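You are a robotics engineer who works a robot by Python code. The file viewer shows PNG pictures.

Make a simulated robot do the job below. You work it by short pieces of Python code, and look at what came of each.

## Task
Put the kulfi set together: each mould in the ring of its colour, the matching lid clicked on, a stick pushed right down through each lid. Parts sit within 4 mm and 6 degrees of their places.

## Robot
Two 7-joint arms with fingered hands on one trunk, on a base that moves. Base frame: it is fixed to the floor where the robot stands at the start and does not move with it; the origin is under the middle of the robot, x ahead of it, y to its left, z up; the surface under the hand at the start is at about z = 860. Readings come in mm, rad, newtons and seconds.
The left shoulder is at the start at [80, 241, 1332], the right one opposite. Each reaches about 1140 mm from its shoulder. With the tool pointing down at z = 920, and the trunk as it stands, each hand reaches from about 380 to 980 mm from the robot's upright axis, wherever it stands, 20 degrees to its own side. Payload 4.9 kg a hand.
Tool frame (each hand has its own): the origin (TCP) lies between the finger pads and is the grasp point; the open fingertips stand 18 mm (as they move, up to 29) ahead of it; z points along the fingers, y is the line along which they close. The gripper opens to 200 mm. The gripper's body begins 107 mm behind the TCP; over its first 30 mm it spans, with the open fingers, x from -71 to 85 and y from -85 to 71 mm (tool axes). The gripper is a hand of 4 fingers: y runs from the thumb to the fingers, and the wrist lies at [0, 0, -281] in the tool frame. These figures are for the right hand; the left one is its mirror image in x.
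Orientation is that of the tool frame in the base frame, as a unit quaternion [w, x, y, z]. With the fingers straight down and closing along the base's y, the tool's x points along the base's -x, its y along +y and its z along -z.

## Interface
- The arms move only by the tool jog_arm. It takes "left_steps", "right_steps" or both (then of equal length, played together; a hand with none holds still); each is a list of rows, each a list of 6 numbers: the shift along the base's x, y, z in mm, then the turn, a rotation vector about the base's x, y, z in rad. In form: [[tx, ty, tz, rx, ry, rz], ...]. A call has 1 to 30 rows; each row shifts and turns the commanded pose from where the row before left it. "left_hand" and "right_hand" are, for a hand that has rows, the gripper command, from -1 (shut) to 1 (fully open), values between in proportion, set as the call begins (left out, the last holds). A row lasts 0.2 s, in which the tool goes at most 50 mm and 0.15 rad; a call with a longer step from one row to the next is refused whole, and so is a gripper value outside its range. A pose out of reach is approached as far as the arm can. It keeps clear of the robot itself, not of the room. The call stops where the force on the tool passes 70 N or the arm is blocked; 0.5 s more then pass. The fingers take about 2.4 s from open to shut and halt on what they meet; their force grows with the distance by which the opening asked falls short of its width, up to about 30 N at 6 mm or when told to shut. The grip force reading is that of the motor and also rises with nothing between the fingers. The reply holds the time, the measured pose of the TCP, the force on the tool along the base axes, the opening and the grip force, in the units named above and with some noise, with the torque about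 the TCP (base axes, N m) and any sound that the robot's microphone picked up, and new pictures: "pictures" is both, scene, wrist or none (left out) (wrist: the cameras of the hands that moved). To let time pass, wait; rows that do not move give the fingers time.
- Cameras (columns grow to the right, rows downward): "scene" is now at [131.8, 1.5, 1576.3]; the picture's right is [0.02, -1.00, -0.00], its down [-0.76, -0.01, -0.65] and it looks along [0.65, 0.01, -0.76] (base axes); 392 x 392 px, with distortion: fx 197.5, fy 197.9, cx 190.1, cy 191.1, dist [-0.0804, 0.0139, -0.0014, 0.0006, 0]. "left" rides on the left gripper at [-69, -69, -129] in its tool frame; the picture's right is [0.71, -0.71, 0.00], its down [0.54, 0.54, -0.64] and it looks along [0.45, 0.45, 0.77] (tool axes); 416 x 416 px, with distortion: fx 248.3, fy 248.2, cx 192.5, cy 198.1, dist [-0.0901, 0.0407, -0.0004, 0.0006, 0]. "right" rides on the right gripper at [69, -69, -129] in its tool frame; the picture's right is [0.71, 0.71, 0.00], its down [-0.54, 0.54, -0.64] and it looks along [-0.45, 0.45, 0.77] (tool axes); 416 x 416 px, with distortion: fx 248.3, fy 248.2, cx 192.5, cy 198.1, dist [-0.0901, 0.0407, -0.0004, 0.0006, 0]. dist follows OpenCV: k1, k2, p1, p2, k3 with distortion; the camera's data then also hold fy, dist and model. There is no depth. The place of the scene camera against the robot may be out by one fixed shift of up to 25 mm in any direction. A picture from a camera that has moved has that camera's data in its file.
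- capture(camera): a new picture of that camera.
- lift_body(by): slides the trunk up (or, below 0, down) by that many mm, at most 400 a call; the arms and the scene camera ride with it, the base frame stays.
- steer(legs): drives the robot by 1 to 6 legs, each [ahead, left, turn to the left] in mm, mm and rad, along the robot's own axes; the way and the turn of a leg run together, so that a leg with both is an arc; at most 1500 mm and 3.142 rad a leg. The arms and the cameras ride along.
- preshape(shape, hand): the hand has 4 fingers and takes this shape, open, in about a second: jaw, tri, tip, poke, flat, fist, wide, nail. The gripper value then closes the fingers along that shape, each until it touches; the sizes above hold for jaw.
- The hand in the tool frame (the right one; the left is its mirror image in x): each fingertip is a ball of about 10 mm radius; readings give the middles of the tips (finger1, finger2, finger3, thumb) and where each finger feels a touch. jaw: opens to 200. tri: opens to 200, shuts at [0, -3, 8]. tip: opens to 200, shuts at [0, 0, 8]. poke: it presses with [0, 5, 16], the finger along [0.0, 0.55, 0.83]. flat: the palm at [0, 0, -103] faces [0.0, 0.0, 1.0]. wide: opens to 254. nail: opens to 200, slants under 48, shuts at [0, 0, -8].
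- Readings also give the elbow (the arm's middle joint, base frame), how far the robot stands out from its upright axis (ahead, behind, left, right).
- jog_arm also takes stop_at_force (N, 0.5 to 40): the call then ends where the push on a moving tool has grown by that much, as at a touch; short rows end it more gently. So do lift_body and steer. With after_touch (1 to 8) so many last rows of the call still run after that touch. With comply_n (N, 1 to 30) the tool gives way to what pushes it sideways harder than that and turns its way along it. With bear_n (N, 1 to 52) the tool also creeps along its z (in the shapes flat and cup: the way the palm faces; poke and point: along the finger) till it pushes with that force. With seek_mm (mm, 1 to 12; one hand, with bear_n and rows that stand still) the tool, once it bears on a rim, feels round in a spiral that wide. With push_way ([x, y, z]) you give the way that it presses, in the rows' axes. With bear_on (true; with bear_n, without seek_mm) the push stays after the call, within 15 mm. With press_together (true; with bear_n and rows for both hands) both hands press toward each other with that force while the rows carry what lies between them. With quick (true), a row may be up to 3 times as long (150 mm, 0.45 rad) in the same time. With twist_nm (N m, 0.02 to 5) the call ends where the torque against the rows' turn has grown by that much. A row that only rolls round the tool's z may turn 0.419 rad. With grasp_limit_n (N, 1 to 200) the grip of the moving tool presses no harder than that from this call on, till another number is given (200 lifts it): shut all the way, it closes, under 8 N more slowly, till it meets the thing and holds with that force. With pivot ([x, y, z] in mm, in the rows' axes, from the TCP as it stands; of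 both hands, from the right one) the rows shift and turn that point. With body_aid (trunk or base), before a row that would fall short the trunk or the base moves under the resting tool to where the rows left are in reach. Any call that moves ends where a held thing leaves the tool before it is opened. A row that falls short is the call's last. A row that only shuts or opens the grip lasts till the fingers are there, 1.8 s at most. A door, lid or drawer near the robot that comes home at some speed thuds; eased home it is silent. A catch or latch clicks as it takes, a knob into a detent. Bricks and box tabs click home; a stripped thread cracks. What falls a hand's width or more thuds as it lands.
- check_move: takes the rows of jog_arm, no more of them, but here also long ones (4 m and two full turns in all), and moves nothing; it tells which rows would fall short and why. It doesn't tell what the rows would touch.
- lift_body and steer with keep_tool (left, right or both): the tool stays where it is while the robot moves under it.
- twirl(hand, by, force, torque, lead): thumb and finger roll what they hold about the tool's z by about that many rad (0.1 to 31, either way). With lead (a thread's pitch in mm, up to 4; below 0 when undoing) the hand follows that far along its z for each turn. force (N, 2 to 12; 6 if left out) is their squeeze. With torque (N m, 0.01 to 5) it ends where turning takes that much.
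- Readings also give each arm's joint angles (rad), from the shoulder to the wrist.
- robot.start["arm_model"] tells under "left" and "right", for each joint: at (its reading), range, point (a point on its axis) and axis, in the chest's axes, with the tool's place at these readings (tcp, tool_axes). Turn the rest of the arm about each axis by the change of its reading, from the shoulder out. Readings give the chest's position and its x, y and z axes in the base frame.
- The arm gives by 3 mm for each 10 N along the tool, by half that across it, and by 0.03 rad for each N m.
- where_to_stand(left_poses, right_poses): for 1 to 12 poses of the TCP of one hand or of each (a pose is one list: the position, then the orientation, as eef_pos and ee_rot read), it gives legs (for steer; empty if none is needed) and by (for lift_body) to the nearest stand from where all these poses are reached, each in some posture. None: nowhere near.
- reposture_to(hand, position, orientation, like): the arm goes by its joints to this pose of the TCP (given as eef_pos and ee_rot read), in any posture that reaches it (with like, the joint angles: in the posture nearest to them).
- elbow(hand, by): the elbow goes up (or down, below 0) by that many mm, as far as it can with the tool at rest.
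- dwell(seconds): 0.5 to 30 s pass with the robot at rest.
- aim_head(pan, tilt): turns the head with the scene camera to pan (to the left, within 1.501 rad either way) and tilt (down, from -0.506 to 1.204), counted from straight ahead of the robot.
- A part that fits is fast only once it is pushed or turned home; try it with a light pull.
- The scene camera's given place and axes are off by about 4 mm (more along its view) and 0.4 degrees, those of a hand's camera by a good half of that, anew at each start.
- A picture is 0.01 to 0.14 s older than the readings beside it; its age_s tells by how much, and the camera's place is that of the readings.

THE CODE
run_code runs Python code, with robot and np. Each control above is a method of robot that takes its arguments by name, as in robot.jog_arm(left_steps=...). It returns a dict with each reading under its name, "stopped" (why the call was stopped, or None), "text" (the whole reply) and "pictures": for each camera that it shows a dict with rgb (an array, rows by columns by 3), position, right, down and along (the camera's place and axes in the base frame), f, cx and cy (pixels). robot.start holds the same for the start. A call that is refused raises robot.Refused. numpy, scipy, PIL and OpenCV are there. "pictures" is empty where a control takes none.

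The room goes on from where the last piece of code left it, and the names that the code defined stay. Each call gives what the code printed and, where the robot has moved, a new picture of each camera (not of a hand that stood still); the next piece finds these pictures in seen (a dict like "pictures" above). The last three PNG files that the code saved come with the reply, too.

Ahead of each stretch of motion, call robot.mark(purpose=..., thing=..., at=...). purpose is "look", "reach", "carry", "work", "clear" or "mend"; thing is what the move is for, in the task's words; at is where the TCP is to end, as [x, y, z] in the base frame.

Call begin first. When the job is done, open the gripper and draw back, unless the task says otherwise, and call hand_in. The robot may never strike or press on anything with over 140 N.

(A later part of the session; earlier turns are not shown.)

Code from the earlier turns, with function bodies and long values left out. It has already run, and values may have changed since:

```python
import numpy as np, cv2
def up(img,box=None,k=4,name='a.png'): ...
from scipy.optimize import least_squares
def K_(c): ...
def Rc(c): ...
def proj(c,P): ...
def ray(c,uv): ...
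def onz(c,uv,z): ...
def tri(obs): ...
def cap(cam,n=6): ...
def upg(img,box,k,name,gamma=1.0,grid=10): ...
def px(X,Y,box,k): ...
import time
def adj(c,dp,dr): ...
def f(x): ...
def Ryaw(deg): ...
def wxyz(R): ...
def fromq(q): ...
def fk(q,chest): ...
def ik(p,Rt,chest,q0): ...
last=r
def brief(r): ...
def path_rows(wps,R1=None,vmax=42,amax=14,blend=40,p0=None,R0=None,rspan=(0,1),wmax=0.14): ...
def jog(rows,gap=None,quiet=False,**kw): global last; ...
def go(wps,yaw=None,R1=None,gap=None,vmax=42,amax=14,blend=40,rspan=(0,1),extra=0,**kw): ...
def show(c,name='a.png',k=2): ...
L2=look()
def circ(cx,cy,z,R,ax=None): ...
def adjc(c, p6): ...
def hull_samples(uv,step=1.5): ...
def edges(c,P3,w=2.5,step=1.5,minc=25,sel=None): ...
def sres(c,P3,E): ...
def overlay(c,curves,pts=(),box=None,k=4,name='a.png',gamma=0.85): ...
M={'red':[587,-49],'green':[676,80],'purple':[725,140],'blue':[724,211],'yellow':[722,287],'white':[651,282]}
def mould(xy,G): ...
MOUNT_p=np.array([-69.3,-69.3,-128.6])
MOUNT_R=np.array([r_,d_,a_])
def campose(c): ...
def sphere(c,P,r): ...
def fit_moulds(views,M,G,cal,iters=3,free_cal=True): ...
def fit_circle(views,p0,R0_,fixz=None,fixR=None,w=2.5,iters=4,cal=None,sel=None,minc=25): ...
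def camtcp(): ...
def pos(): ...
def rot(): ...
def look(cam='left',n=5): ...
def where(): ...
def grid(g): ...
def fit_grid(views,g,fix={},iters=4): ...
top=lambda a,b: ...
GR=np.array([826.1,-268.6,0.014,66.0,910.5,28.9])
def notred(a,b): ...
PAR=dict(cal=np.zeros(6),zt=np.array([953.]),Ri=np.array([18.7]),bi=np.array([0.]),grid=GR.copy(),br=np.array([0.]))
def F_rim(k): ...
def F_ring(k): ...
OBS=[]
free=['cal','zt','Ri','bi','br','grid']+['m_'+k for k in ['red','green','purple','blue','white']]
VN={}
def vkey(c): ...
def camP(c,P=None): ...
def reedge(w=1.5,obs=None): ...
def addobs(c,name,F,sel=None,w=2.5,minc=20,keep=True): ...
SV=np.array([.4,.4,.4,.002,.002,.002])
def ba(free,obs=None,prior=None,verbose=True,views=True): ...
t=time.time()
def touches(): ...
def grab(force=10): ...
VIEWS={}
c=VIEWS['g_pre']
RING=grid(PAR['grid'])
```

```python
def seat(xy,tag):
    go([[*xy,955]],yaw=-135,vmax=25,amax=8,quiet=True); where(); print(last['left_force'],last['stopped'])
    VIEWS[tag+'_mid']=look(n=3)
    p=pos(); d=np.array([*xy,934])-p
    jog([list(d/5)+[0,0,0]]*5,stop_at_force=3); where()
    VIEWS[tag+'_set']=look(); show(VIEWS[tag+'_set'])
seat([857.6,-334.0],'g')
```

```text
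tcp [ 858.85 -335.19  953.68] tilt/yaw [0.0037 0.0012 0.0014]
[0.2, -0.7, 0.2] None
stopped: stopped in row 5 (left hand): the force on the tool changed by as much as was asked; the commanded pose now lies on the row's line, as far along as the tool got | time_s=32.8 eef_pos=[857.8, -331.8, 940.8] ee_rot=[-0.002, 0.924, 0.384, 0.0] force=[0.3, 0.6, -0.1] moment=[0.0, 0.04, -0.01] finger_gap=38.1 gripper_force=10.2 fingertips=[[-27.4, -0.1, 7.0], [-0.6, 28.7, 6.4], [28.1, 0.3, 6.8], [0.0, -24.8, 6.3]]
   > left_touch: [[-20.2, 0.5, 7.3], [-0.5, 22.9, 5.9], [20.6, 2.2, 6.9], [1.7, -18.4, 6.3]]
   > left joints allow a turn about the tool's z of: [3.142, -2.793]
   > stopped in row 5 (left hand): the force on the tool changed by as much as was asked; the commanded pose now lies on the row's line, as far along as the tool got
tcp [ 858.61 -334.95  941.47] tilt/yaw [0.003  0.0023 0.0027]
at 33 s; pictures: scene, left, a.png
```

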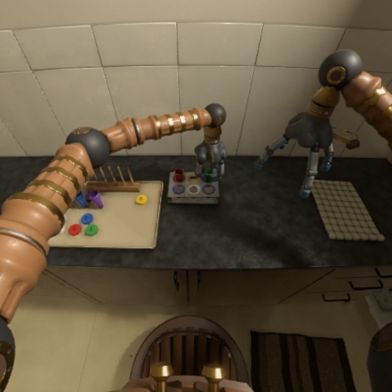

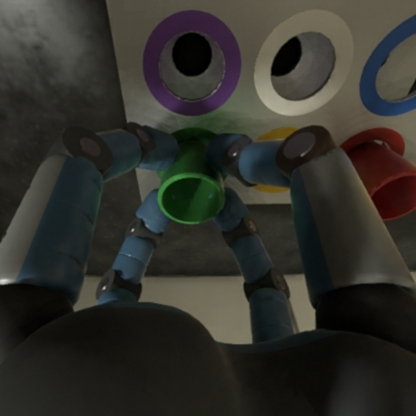

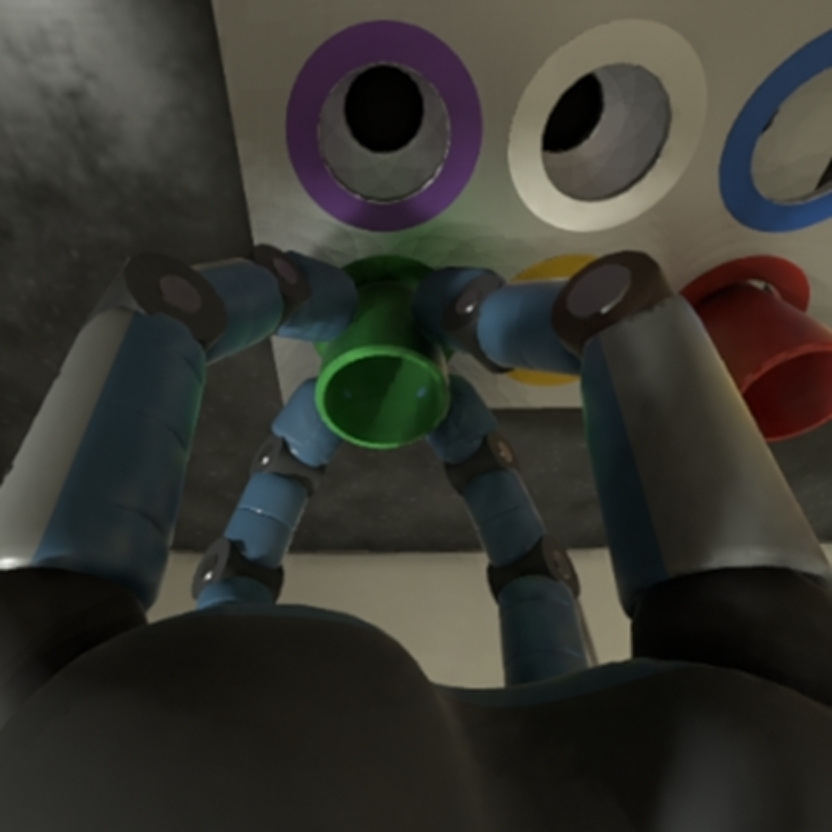

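```python
def toolray(uv,axis,val):
    c=dict(L2); c['position']=MOUNT_p; c['right'],c['down'],c['along']=MOUNT_R
    d=ray(c,uv)[0]; t=(val-MOUNT_p[axis])/d[axis]; return (MOUNT_p+t*d).round(1)
print('gap75',toolray((55,127),1,-12),toolray((112,111),1,-11),'gap35',toolray((91,147),1,-12),toolray((141,131),1,-11))
def release(gap,thing,z=1030):
    p=pos(); robot.mark(purpose='clear',thing=thing,at=[float(p[0]),float(p[1]),z])
    jog([[0.]*6],gap=gap,quiet=True); return p
p=release(66,'green mould')
M['yellow']=[723,287]
robot.mark(purpose='reach',thing='yellow mould',at=[723,287,943])
go([[p[0],p[1],1035],[725,-60,1035],[*M['yellow'],1012]],yaw=-135,blend=70,vmax=46); where()
VIEWS['y_up']=c=look(); show(c)
```

```text
gap75 [-78.3 -12.  -50.2] [-66.1 -11.  -11.2] gap35 [-65.1 -12.  -47.4] [-49.  -11.   -7.9]
stopped: None | time_s=39.0 eef_pos=[722.5, 289.7, 1012.0] ee_rot=[-0.001, 0.924, 0.384, -0.001] force=[-0.2, -0.2, -0.6] moment=[0.02, 0.0, -0.01] finger_gap=67.0 gripper_force=0.1 fingertips=[[-43.3, -0.5, 8.5], [0.2, 42.5, 8.2], [43.2, -0.4, 7.9], [0.0, -42.2, 7.6]]
   > left joints allow a turn about the tool's z of: [2.443, -3.491]
tcp [ 723.5   287.56 1012.12] tilt/yaw [0.0016 0.0008 0.0016]
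at 39 s; pictures: scene, left, a.png
```

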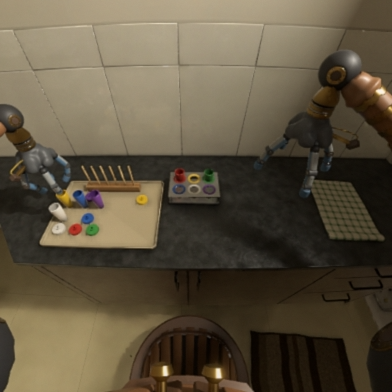

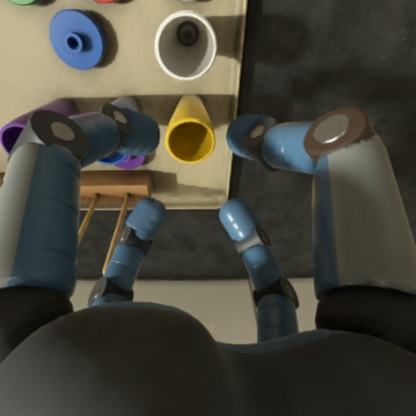

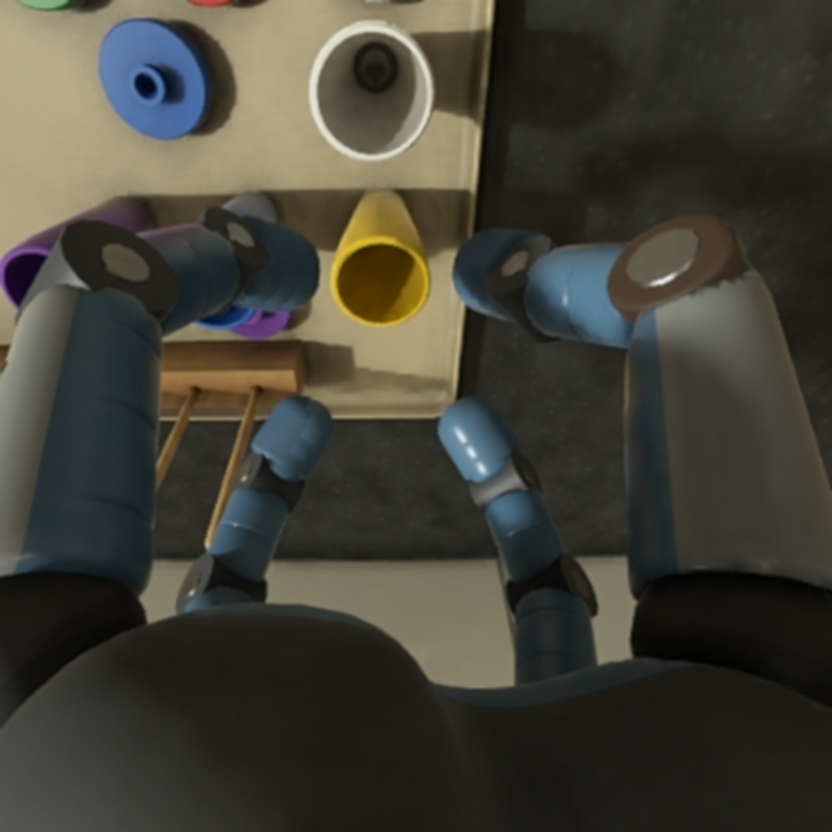

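```python
def locate_mould(c,k,w=3.5):
    cc=adjc(c,PAR['cal'])
    xx,Es,e=fit_circle([cc],[*PAR['m_'+k],PAR['zt'][0]],18.7,fixz=PAR['zt'][0]+1,w=w,minc=15)
    print(k,xx.round(2),round(e,2),len(Es[0])); return xx,Es[0]
PAR['m_yellow']=np.array([723.,285.5])
xx,E=locate_mould(c,'yellow'); xw,Ew=locate_mould(c,'white')
overlay(adjc(c,PAR['cal']),[circ(*xx),circ(*xw)],[E,Ew],box=(140,0,240,175),k=5,name='a.png')
PAR['m_yellow']=xx[:2];PAR['m_white']=xw[:2]
ZG=946.5
def take_mould(k,xy):
    go([[*xy,ZG]],yaw=-135,vmax=25,amax=8,quiet=True); where()
    VIEWS[k+'_dn']=look(n=3)
    grab(); VIEWS[k+'_held']=look(n=3)
    return touches()==4 and 31<last['left_finger_gap']<42
if 17.8<xx[3]<19.6 and np.linalg.norm(xx[:2]-[723,286])<5 and take_mould('yellow',xx[:2]):
    show(VIEWS['yellow_held'],'b.png')
    robot.mark(purpose='carry',thing='yellow mould',at=[857,-268,945])
    p=pos()
    go([[p[0],p[1],1075],[725,-80,1075],[857,-268.4,1075],[857,-268.4,1027]],yaw=-135,blend=45,vmax=46); where()
    VIEWS['yellow_pre']=look(); show(VIEWS['yellow_pre'],'c.png')
```

```text
yellow [721.74 284.71 951.6   18.33] 0.06 131
white [651.15 283.49 951.6   19.28] 0.33 154
tcp [721.3  284.96 945.42] tilt/yaw [0.0009 0.0008 0.0024]
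stopped: None | time_s=42.3 eef_pos=[720.5, 287.0, 945.9] ee_rot=[-0.001, 0.924, 0.384, -0.001] force=[0.0, -0.1, 0.7] moment=[-0.01, 0.0, 0.02] finger_gap=36.7 gripper_force=9.9 fingertips=[[-26.7, -0.1, 7.1], [-0.4, 28.6, 6.8], [27.5, -0.5, 8.5], [-0.3, -26.8, 8.0]]
   > left_mean force: [0.04, 0.01, 0.21]
   > left_touch: [[-19.9, 0.0, 7.2], [0.1, 20.8, 7.2], [21.5, 0.2, 7.3], [0.5, -19.8, 7.2]]
   > left joints allow a turn about the tool's z of: [2.618, -3.491]
stopped: None | time_s=47.6 eef_pos=[855.1, -265.5, 1028.0] ee_rot=[0.001, 0.925, 0.38, -0.001] force=[0.0, 0.2, -0.5] moment=[0.03, 0.01, 0.0] finger_gap=37.3 gripper_force=10.3 fingertips=[[-27.3, 0.3, 6.4], [0.2, 28.5, 8.3], [27.5, -0.5, 8.5], [-0.7, -25.6, 6.9]]
   > left_touch: [[-18.7, -0.1, 7.0], [0.5, 21.6, 6.3], [20.5, 0.5, 7.0], [0.1, -18.7, 7.4]]
   > left joints allow a turn about the tool's z of: [3.142, -2.793]
tcp [ 856.17 -267.87 1028.15] tilt/yaw [-0.0012 -0.0005 -0.0053]
at 48 s; pictures: scene, left, a.png, b.png, c.png
```

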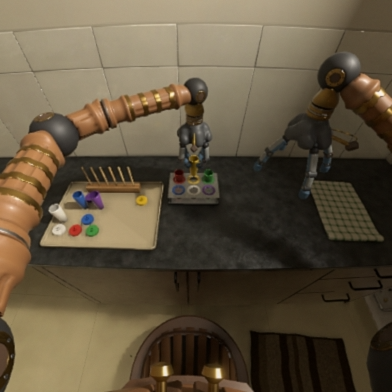

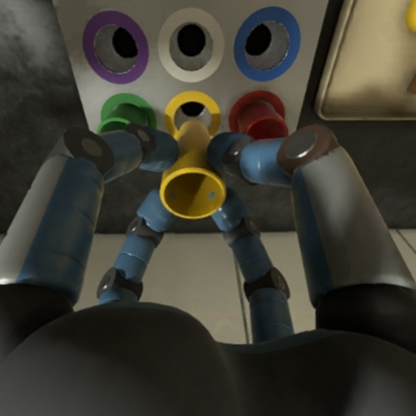

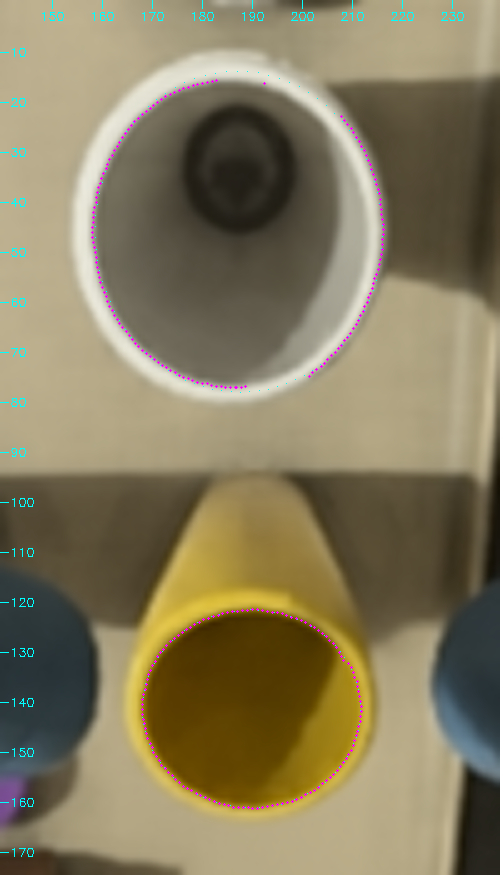

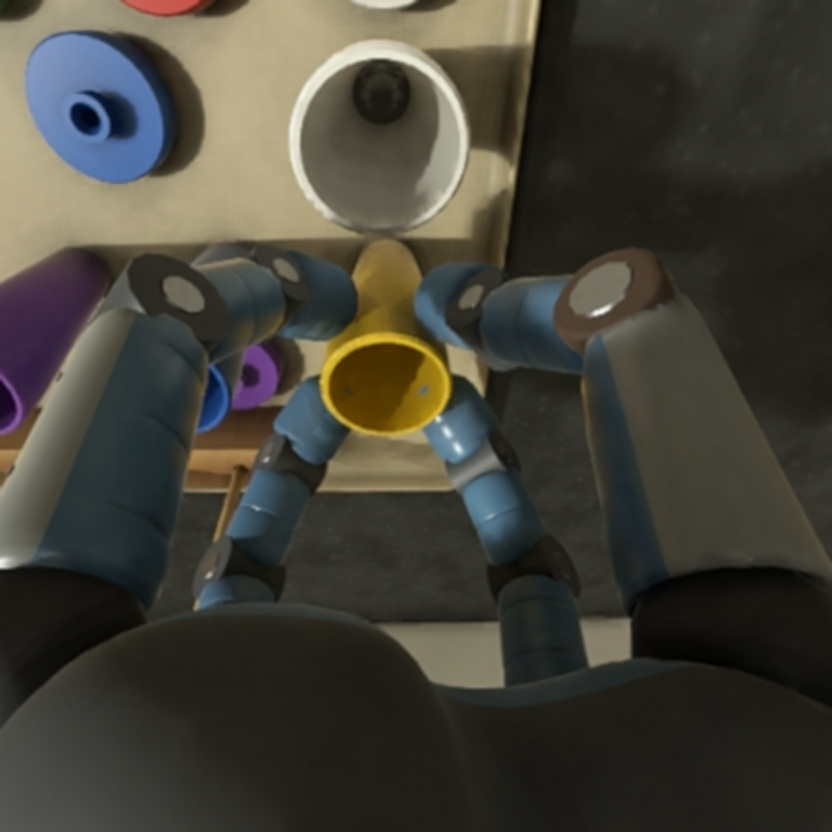

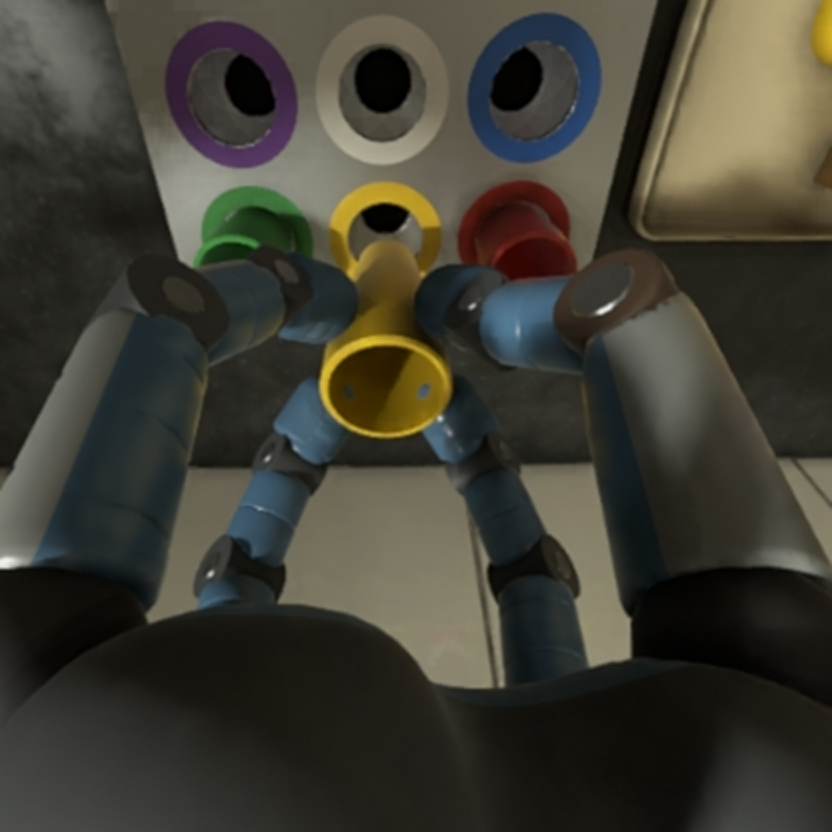

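```python
def checkgrid(c,ks):
    g=PAR['grid']
    gg,D,e=fit_grid([(adjc(c,PAR['cal']),ks)],g,fix={3:g[3],4:g[4]}); print('grid in view',gg.round(3),round(e,2)); return gg
gg=checkgrid(VIEWS['yellow_pre'],{'purple':None,'white':None,'blue':None})
tgt=(grid(gg)['yellow']+RING['yellow'])/2; print(tgt)
def seat(xy,tag):
    go([[*xy,958]],yaw=-135,vmax=25,amax=8,quiet=True); where(); print(last['left_force'],last['stopped'])
    VIEWS[tag+'_mid']=look(n=3)
    p=pos(); d=np.array([*xy,937])-p
    jog([list(d/5)+[0,0,0]]*5,stop_at_force=3); where()
    VIEWS[tag+'_set']=look(); show(VIEWS[tag+'_set'])
seat(tgt,'yellow')
```

```text
grid in view [ 824.351 -269.42     0.011   65.842  912.257   28.804] 0.06
[ 857.08812538 -268.802678  ]
tcp [ 856.65 -268.86  956.44] tilt/yaw [-0.0005 -0.0004  0.0031]
[-0.3, 0.1, -0.8] None
stopped: stopped in row 5 (left hand): the force on the tool changed by as much as was asked; the commanded pose now lies on the row's line, as far along as the tool got | time_s=50.7 eef_pos=[857.0, -266.7, 945.2] ee_rot=[0.0, 0.923, 0.384, -0.001] force=[-0.3, -0.3, 1.3] moment=[0.0, 0.03, -0.01] finger_gap=37.2 gripper_force=9.8 fingertips=[[-27.5, -0.1, 7.5], [-0.2, 27.4, 7.6], [27.5, -0.5, 8.5], [-0.7, -25.6, 6.9]]
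   > left_touch: [[-19.6, 0.3, 6.6], [-0.3, 20.8, 6.6], [21.1, 0.0, 7.3], [-0.1, -19.1, 6.9]]
   > left joints allow a turn about the tool's z of: [3.142, -2.793]
   > stopped in row 5 (left hand): the force on the tool changed by as much as was asked; the commanded pose now lies on the row's line, as far along as the tool got
tcp [ 856.89 -269.04  944.67] tilt/yaw [ 0.0012 -0.0007  0.0021]
at 51 s; pictures: scene, left, a.png
```

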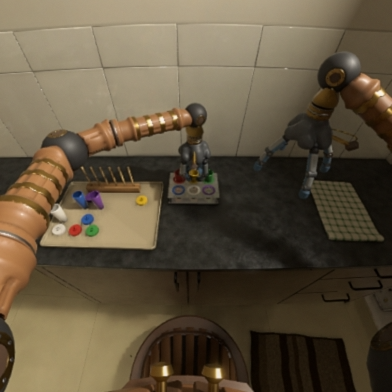

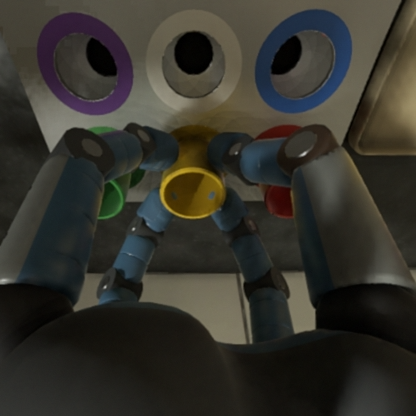

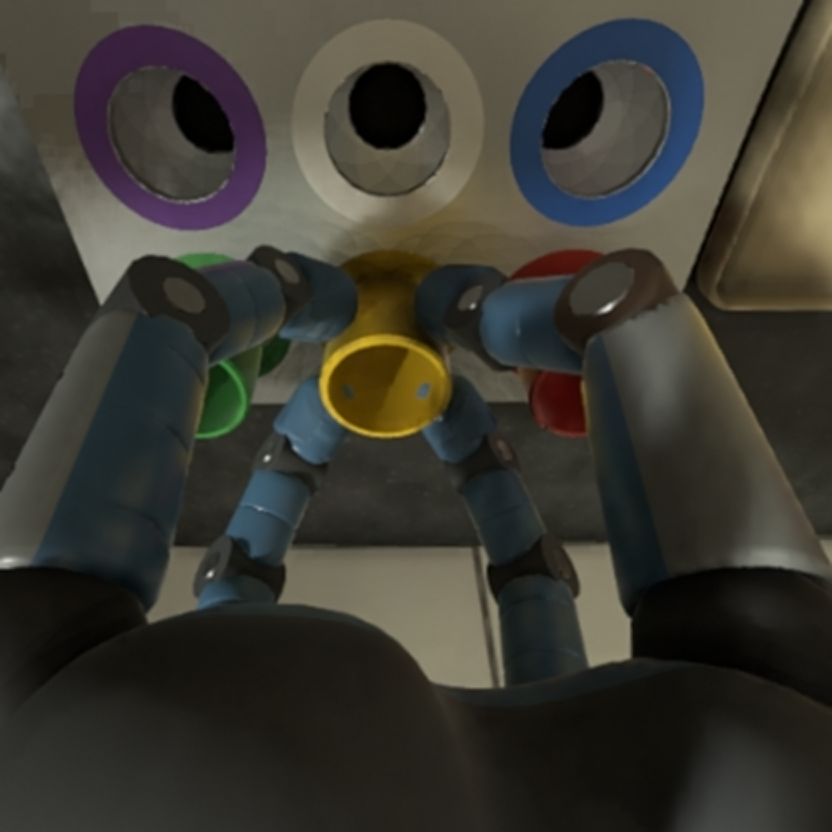

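```python
def fetch_mould(k,relthing,relgap,via):
    p=release(relgap,relthing)
    xy=PAR['m_'+k]
    robot.mark(purpose='reach',thing=k+' mould',at=[float(xy[0]),float(xy[1]),ZG])
    go([[p[0],p[1],1030]]+[[*v,1030] for v in via]+[[*xy,1010]],yaw=-135,blend=60,vmax=46,quiet=True); where()
    VIEWS[k+'_up']=c=look()
    xx,E=locate_mould(c,k,w=3)
    overlay(adjc(c,PAR['cal']),[circ(*xx)],[E],box=(0,0,416,300),k=2,name='a.png')
    if not(17.8<xx[3]<19.6 and np.linalg.norm(xx[:2]-xy)<4.5): print('check'); return False
    PAR['m_'+k]=xx[:2]
    go([[*xx[:2],ZG]],yaw=-135,vmax=25,amax=8,quiet=True,gap=66); where()
    VIEWS[k+'_dn']=look(n=3)
    grab(); VIEWS[k+'_held']=look(n=3); show(VIEWS[k+'_held'],'b.png')
    return touches()==4 and 31<last['left_finger_gap']<42
def carry_mould(k,via):
    t=RING[k]
    robot.mark(purpose='carry',thing=k+' mould',at=[float(t[0]),float(t[1]),945])
    p=pos()
    go([[p[0],p[1],1072]]+[[*v,1072] for v in via]+[[*t,1072],[*t,1025]],yaw=-135,blend=45,vmax=46); where()
    VIEWS[k+'_pre']=look(); show(VIEWS[k+'_pre'],'c.png')
if fetch_mould('purple','yellow mould',66,[(727,-50)]):
    carry_mould('purple',[(727,-60)])
```

```text
tcp [ 724.32  141.94 1010.53] tilt/yaw [-0.0014  0.0007  0.0033]
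purple [722.55 141.93 951.6   18.72] 0.3 120
tcp [723.68 141.95 947.05] tilt/yaw [ 0.0006  0.0026 -0.0033]
stopped: None | time_s=59.3 eef_pos=[723.8, 144.1, 947.5] ee_rot=[0.001, 0.925, 0.379, -0.001] force=[-0.4, 0.2, 0.0] moment=[0.01, -0.01, 0.0] finger_gap=37.8 gripper_force=9.7 fingertips=[[-27.7, -0.5, 8.1], [0.2, 27.8, 8.2], [28.3, -0.3, 7.7], [0.2, -29.4, 7.8]]
   > left_mean force: [-0.02, -0.19, 0.12]
   > left_touch: [[-20.8, 0.1, 8.6], [0.0, 20.6, 7.8], [19.8, -0.3, 8.1], [-0.1, -21.4, 7.9]]
   > left joints allow a turn about the tool's z of: [2.793, -3.316]
stopped: None | time_s=63.9 eef_pos=[791.4, -332.7, 1024.3] ee_rot=[0.0, 0.925, 0.379, -0.001] force=[0.0, 0.0, -1.6] moment=[-0.02, 0.0, -0.02] finger_gap=35.5 gripper_force=10.0 fingertips=[[-27.0, 0.8, 8.4], [0.1, 26.6, 6.9], [27.2, -0.3, 9.1], [0.5, -27.1, 8.4]]
   > left_touch: [[-19.7, 0.0, 8.1], [0.0, 19.3, 7.8], [21.3, -0.2, 8.3], [0.4, -19.9, 7.8]]
   > left joints allow a turn about the tool's z of: [3.491, -2.443]
tcp [ 792.1  -334.37 1024.6 ] tilt/yaw [ 0.0009  0.     -0.005 ]
at 64 s; pictures: scene, left, a.png, b.png, c.png
```

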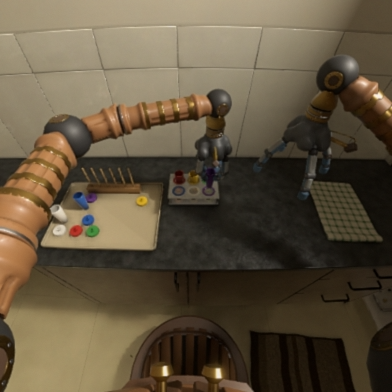

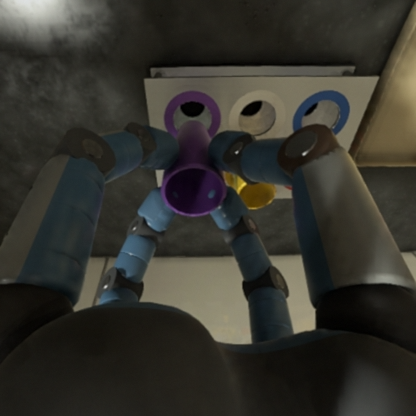

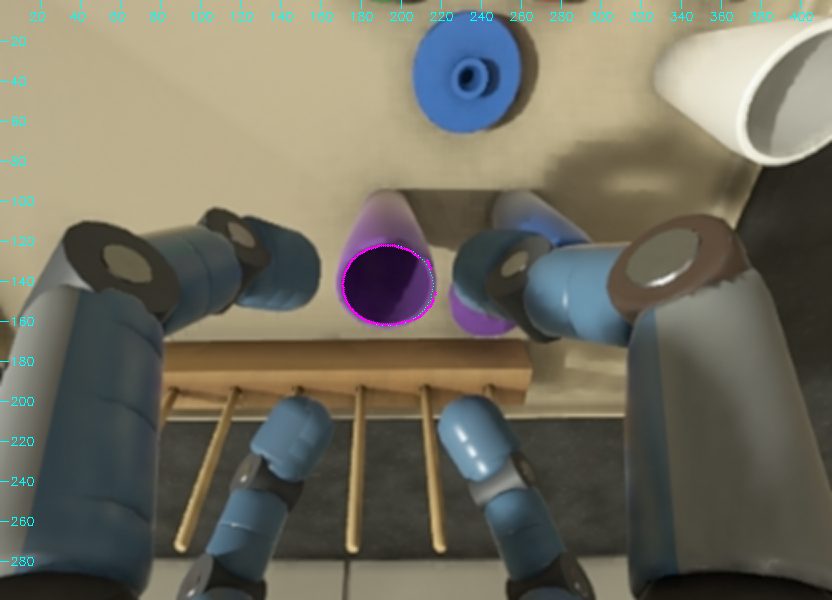

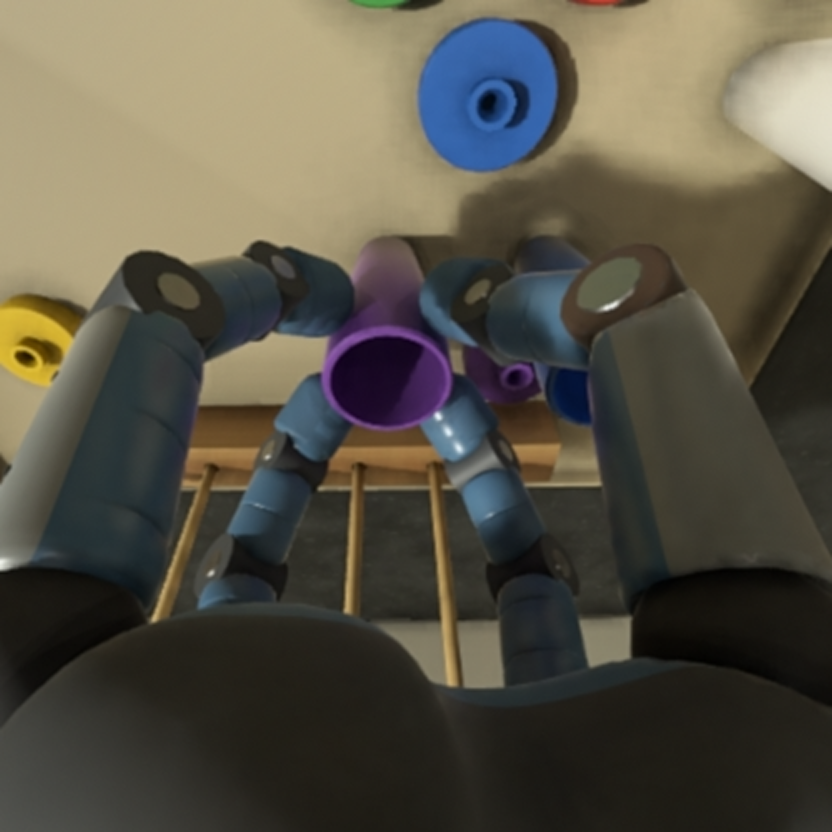

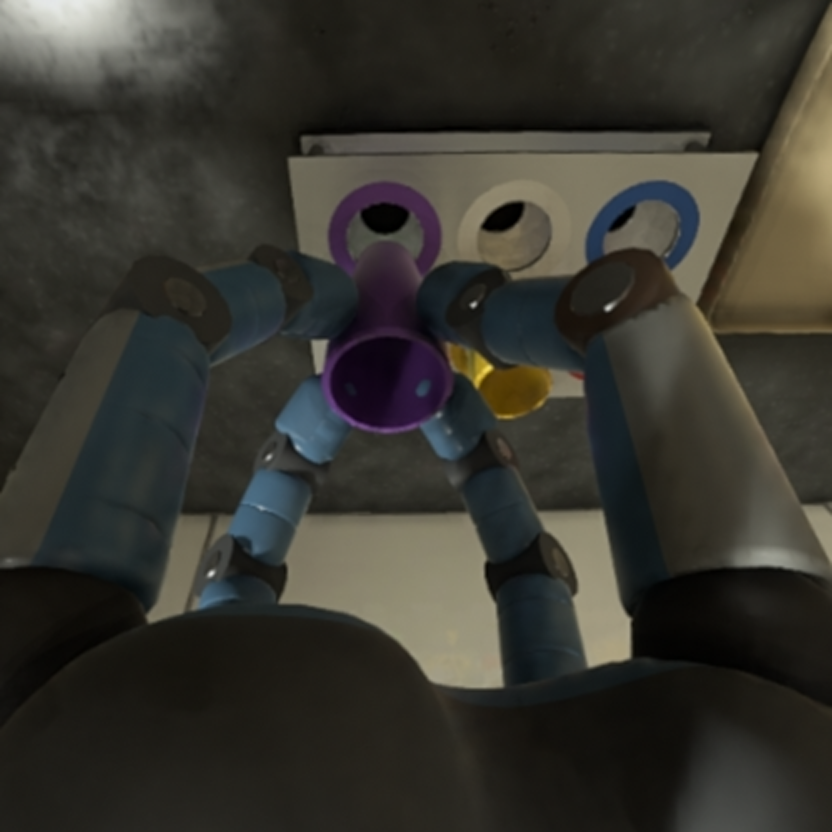

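```python
t128=lambda a,b:a[1]<126
gg=checkgrid(VIEWS['purple_pre'],{'purple':t128,'blue':lambda a,b:a[1]<120})
tgt=(grid(gg)['purple']+RING['purple'])/2; print(tgt,last['chest position'],last['right_eef_pos'])
if np.linalg.norm(tgt-RING['purple'])<2: seat(tgt,'purple')
```

```text
grid in view [ 823.726 -269.547    0.011   65.562  912.246   28.605] 0.06
[ 791.76123638 -335.27180825] [104.5, -262.5, 1341.4] [695.3, -580.6, 1145.9]
tcp [ 793.01 -335.24  958.54] tilt/yaw [ 0.0047 -0.0055  0.0036]
[1.4, -0.4, 0.2] None
stopped: stopped in row 5 (left hand): the force on the tool changed by as much as was asked; the commanded pose now lies on the row's line, as far along as the tool got | time_s=66.7 eef_pos=[790.7, -333.4, 946.7] ee_rot=[-0.001, 0.923, 0.384, 0.002] force=[0.3, -0.5, 1.5] moment=[0.02, 0.01, 0.03] finger_gap=35.6 gripper_force=9.9 fingertips=[[-26.7, -1.1, 8.4], [0.2, 26.6, 7.9], [26.8, -0.2, 8.0], [-0.1, -27.8, 7.4]]
   > left_touch: [[-20.0, -1.3, 8.3], [0.2, 20.4, 7.9], [20.5, -0.2, 7.2], [-0.1, -21.6, 7.7]]
   > left joints allow a turn about the tool's z of: [3.316, -2.618]
   > stopped in row 5 (left hand): the force on the tool changed by as much as was asked; the commanded pose now lies on the row's line, as far along as the tool got
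tcp [ 792.01 -334.92  947.19] tilt/yaw [ 0.0033 -0.0039  0.0026]
at 67 s; pictures: scene, left, a.png
```

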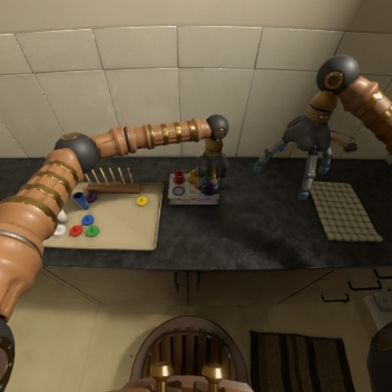

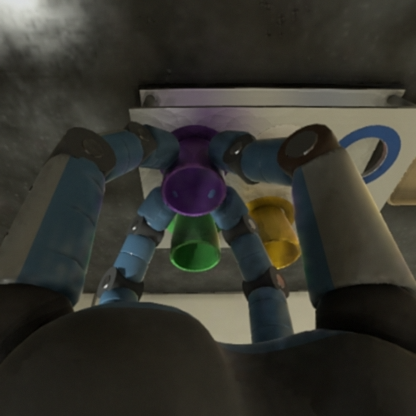

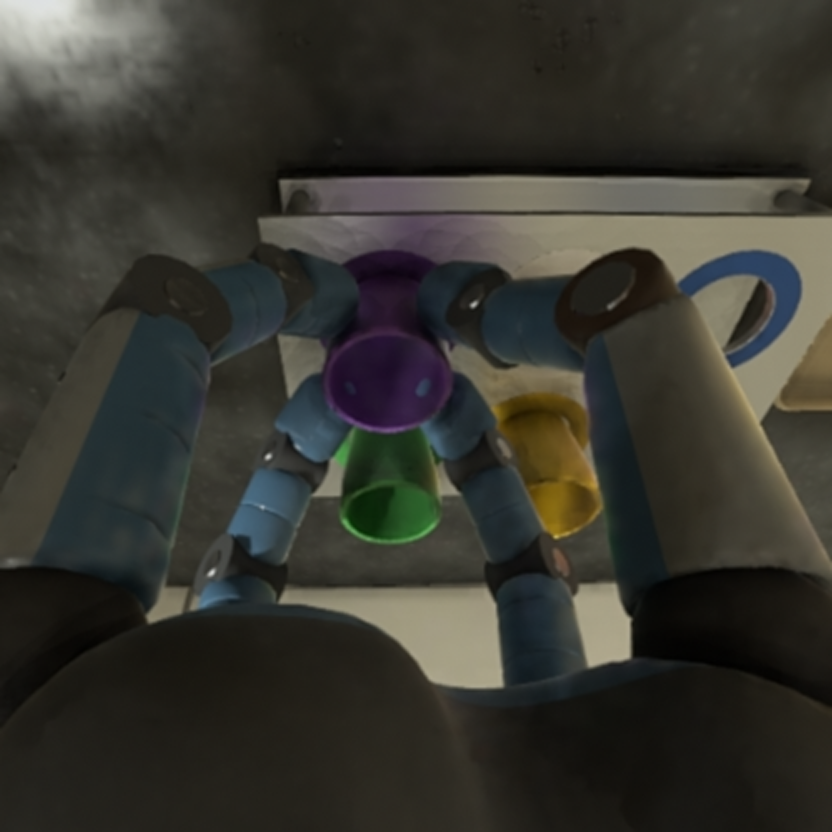

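```python
PAR['m_white']=np.array([651.0,283.0])
if fetch_mould('white','purple mould',52,[(700,-20)]):
    carry_mould('white',[])
```

```text
tcp [ 649.6   280.38 1009.84] tilt/yaw [-0.0029  0.0016  0.0004]
white [651.74 281.36 951.6   19.48] 0.2 126
tcp [651.26 282.95 946.66] tilt/yaw [-0.0048  0.0035  0.0017]
stopped: None | time_s=75.6 eef_pos=[650.2, 285.6, 948.1] ee_rot=[0.001, 0.923, 0.384, -0.002] force=[-0.2, -0.3, -0.1] moment=[0.03, 0.01, -0.01] finger_gap=37.3 gripper_force=9.6 fingertips=[[-28.9, 0.0, 7.8], [1.0, 30.0, 8.1], [29.2, -0.5, 7.8], [-0.6, -27.5, 8.0]]
   > left_mean force: [-0.13, -0.12, 0.19]
   > left_touch: [[-20.5, -1.0, 8.3], [-1.9, 22.3, 7.6], [20.1, 1.1, 8.4], [1.0, -20.0, 7.9]]
   > left joints allow a turn about the tool's z of: [2.618, -3.491]
stopped: None | time_s=80.5 eef_pos=[793.7, -267.5, 1024.9] ee_rot=[-0.002, 0.925, 0.381, 0.001] force=[-0.3, -0.3, -0.1] moment=[-0.02, -0.03, -0.04] finger_gap=37.5 gripper_force=7.0 fingertips=[[-28.3, 0.3, 7.1], [-0.2, 29.7, 8.7], [27.2, -1.1, 6.5], [-0.6, -27.5, 8.0]]
   > left_touch: [[-20.5, -0.7, 7.4], [-0.9, 22.0, 8.7], [20.2, 0.4, 7.6], [0.8, -20.3, 6.8]]
   > left joints allow a turn about the tool's z of: [3.316, -2.618]
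tcp [ 791.86 -268.74 1024.94] tilt/yaw [ 0.005  -0.0004 -0.0049]
at 81 s; pictures: scene, left, a.png, b.png, c.png
```

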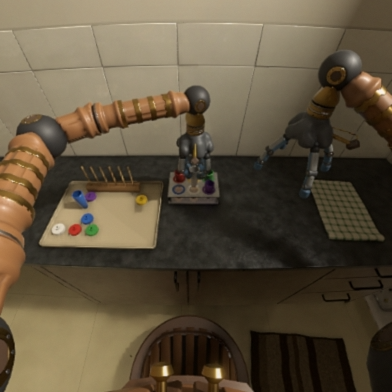

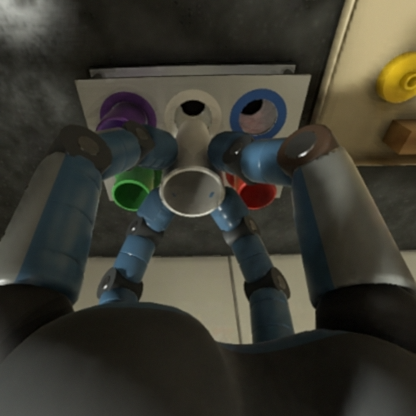

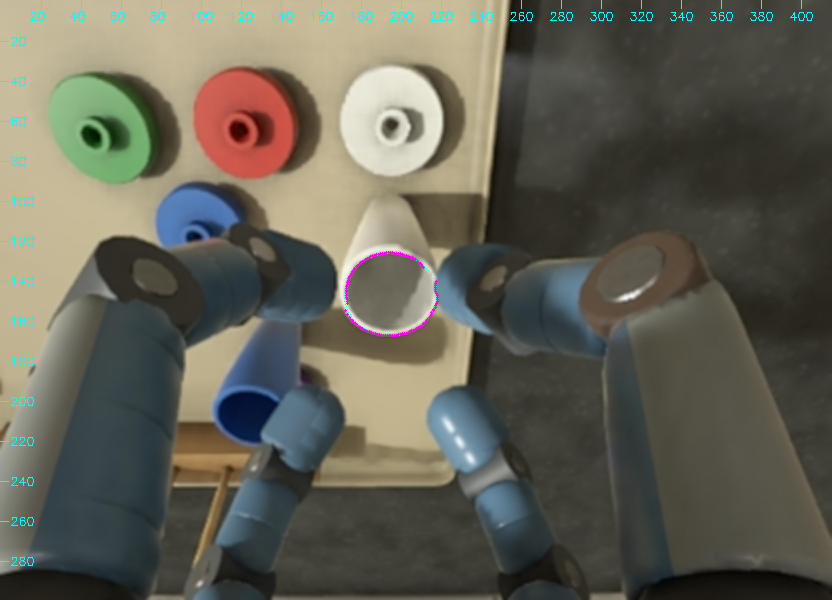

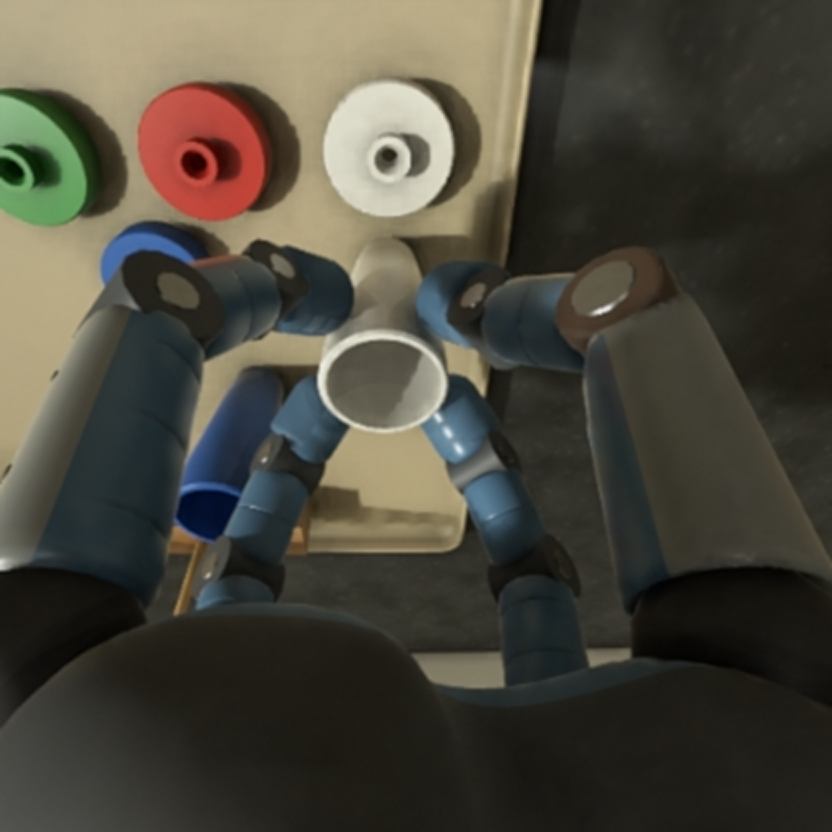

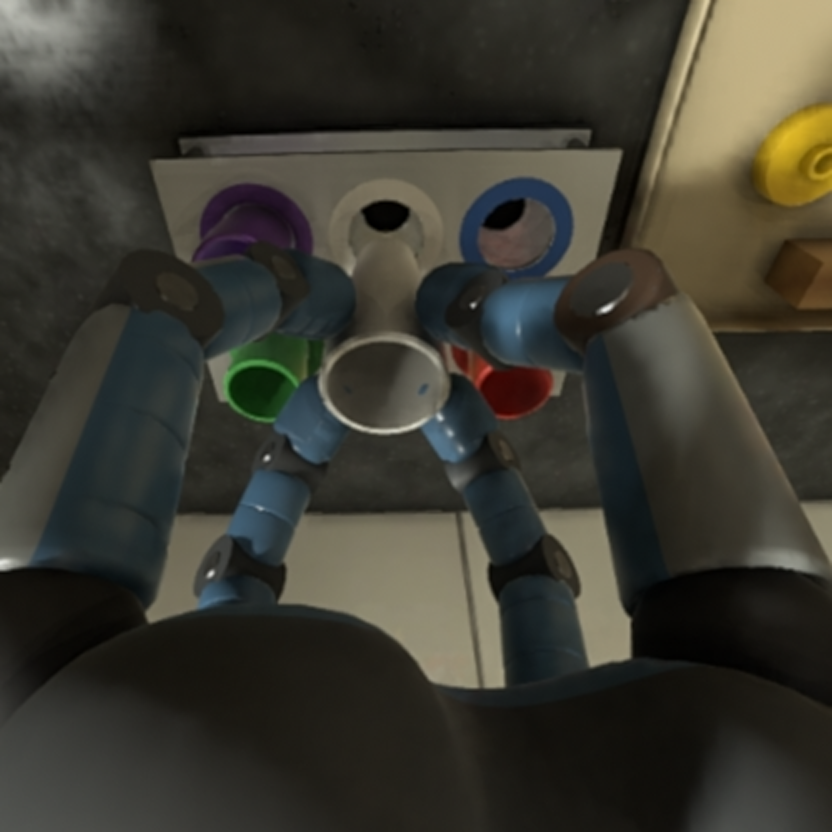

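```python
gg=checkgrid(VIEWS['white_pre'],{'purple':lambda a,b:a[1]<112,'blue':t128})
tgt=(grid(gg)['white']+RING['white'])/2; print(tgt,last['chest position'])
if np.linalg.norm(tgt-RING['white'])<2: seat(tgt,'white')
```

```text
grid in view [ 823.39  -268.351    0.012   65.756  912.247   28.728] 0.07
[ 790.81208074 -269.00263553] [105.5, -261.7, 1331.7]
tcp [ 790.97 -270.69  956.87] tilt/yaw [-0.0033  0.0034  0.0034]
[0.0, -0.9, -1.2] None
stopped: stopped in row 5 (left hand): the force on the tool changed by as much as was asked; the commanded pose now lies on the row's line, as far along as the tool got | time_s=83.5 eef_pos=[791.1, -266.6, 946.8] ee_rot=[0.001, 0.923, 0.384, -0.002] force=[-0.2, -0.7, 0.4] moment=[0.01, -0.01, 0.0] finger_gap=38.2 gripper_force=7.9 fingertips=[[-27.6, -1.1, 6.1], [-0.5, 27.4, 7.4], [27.4, -0.7, 7.3], [-0.6, -27.5, 8.0]]
   > left_touch: [[-21.2, -2.1, 7.1], [-1.5, 21.2, 6.9], [19.8, -0.1, 6.8], [1.4, -19.8, 7.0]]
   > left joints allow a turn about the tool's z of: [3.316, -2.618]
   > stopped in row 5 (left hand): the force on the tool changed by as much as was asked; the commanded pose now lies on the row's line, as far along as the tool got
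tcp [ 791.31 -268.68  945.7 ] tilt/yaw [-0.004   0.0031  0.0044]
at 83 s; pictures: scene, left, a.png
```

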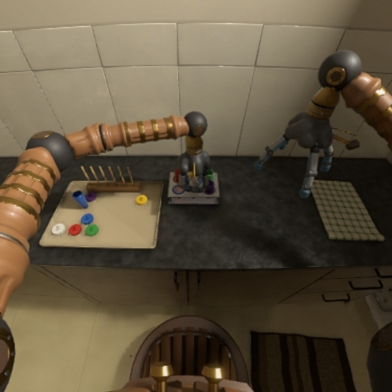

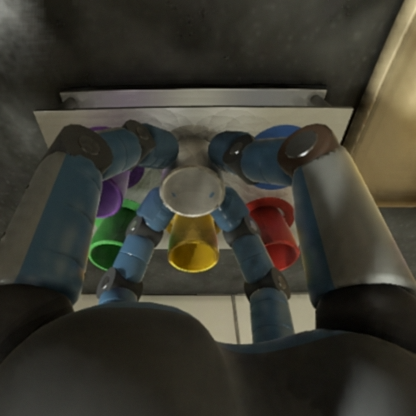

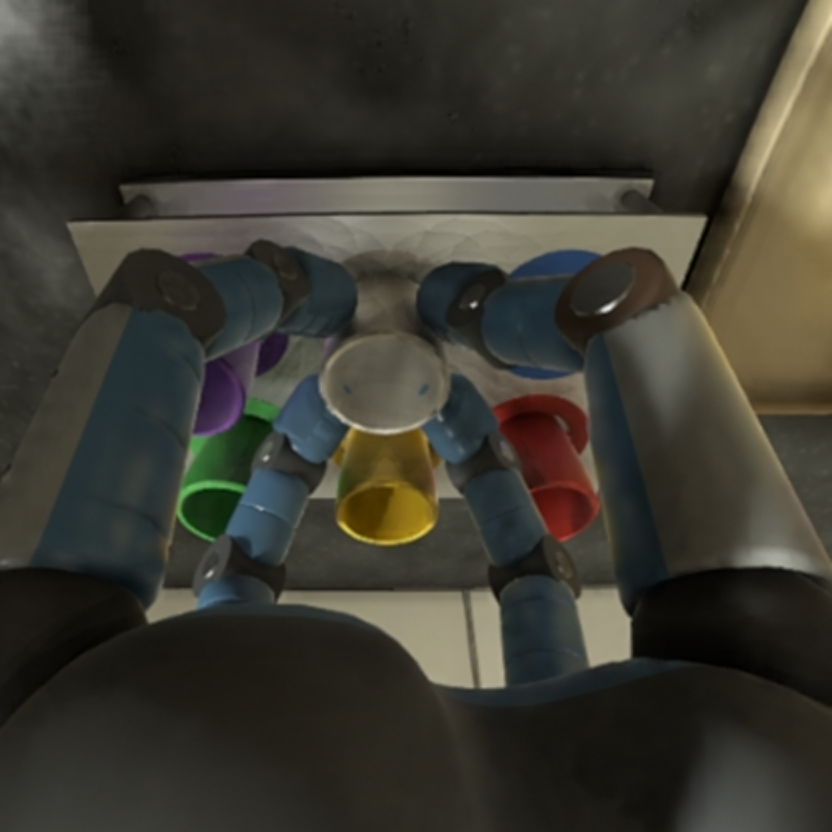

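```python
PAR['m_blue']=np.array([723.5,213.3])
if fetch_mould('blue','white mould',52,[(722,-50)]):
    carry_mould('blue',[(725,-50)])
```

```text
tcp [ 722.17  212.15 1007.91] tilt/yaw [ 0.0003 -0.0021  0.0031]
blue [721.1  213.32 951.6   18.39] 0.2 115
tcp [722.47 213.3  948.2 ] tilt/yaw [-0.0024  0.001  -0.004 ]
stopped: None | time_s=92.3 eef_pos=[721.6, 216.2, 947.1] ee_rot=[0.001, 0.925, 0.38, 0.0] force=[-0.1, 0.2, 1.0] moment=[0.0, -0.03, 0.0] finger_gap=34.7 gripper_force=7.2 fingertips=[[-28.2, -0.2, 9.0], [-0.2, 28.0, 9.3], [27.1, 0.7, 7.8], [-0.1, -27.8, 7.4]]
   > left_mean force: [-0.05, -0.16, 0.24]
   > left_touch: [[-22.1, -0.2, 8.0], [-1.0, 19.4, 8.3], [20.8, 0.5, 7.2], [-0.2, -19.7, 6.7]]
   > left joints allow a turn about the tool's z of: [2.618, -3.316]
stopped: None | time_s=96.7 eef_pos=[788.8, -200.2, 1024.8] ee_rot=[-0.002, 0.925, 0.381, 0.003] force=[-0.5, 0.1, -1.0] moment=[0.0, 0.02, 0.0] finger_gap=35.1 gripper_force=9.8 fingertips=[[-27.7, 1.1, 7.6], [0.4, 27.2, 8.2], [27.1, 0.7, 7.8], [-0.1, -27.8, 7.4]]
   > left_touch: [[-20.3, -0.7, 7.0], [-0.7, 20.0, 7.5], [20.4, 0.0, 8.4], [-0.2, -19.9, 7.7]]
   > left joints allow a turn about the tool's z of: [3.316, -2.618]
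tcp [ 788.52 -202.5  1023.74] tilt/yaw [ 0.0071 -0.0024 -0.0021]
at 97 s; pictures: scene, left, a.png, b.png, c.png
```

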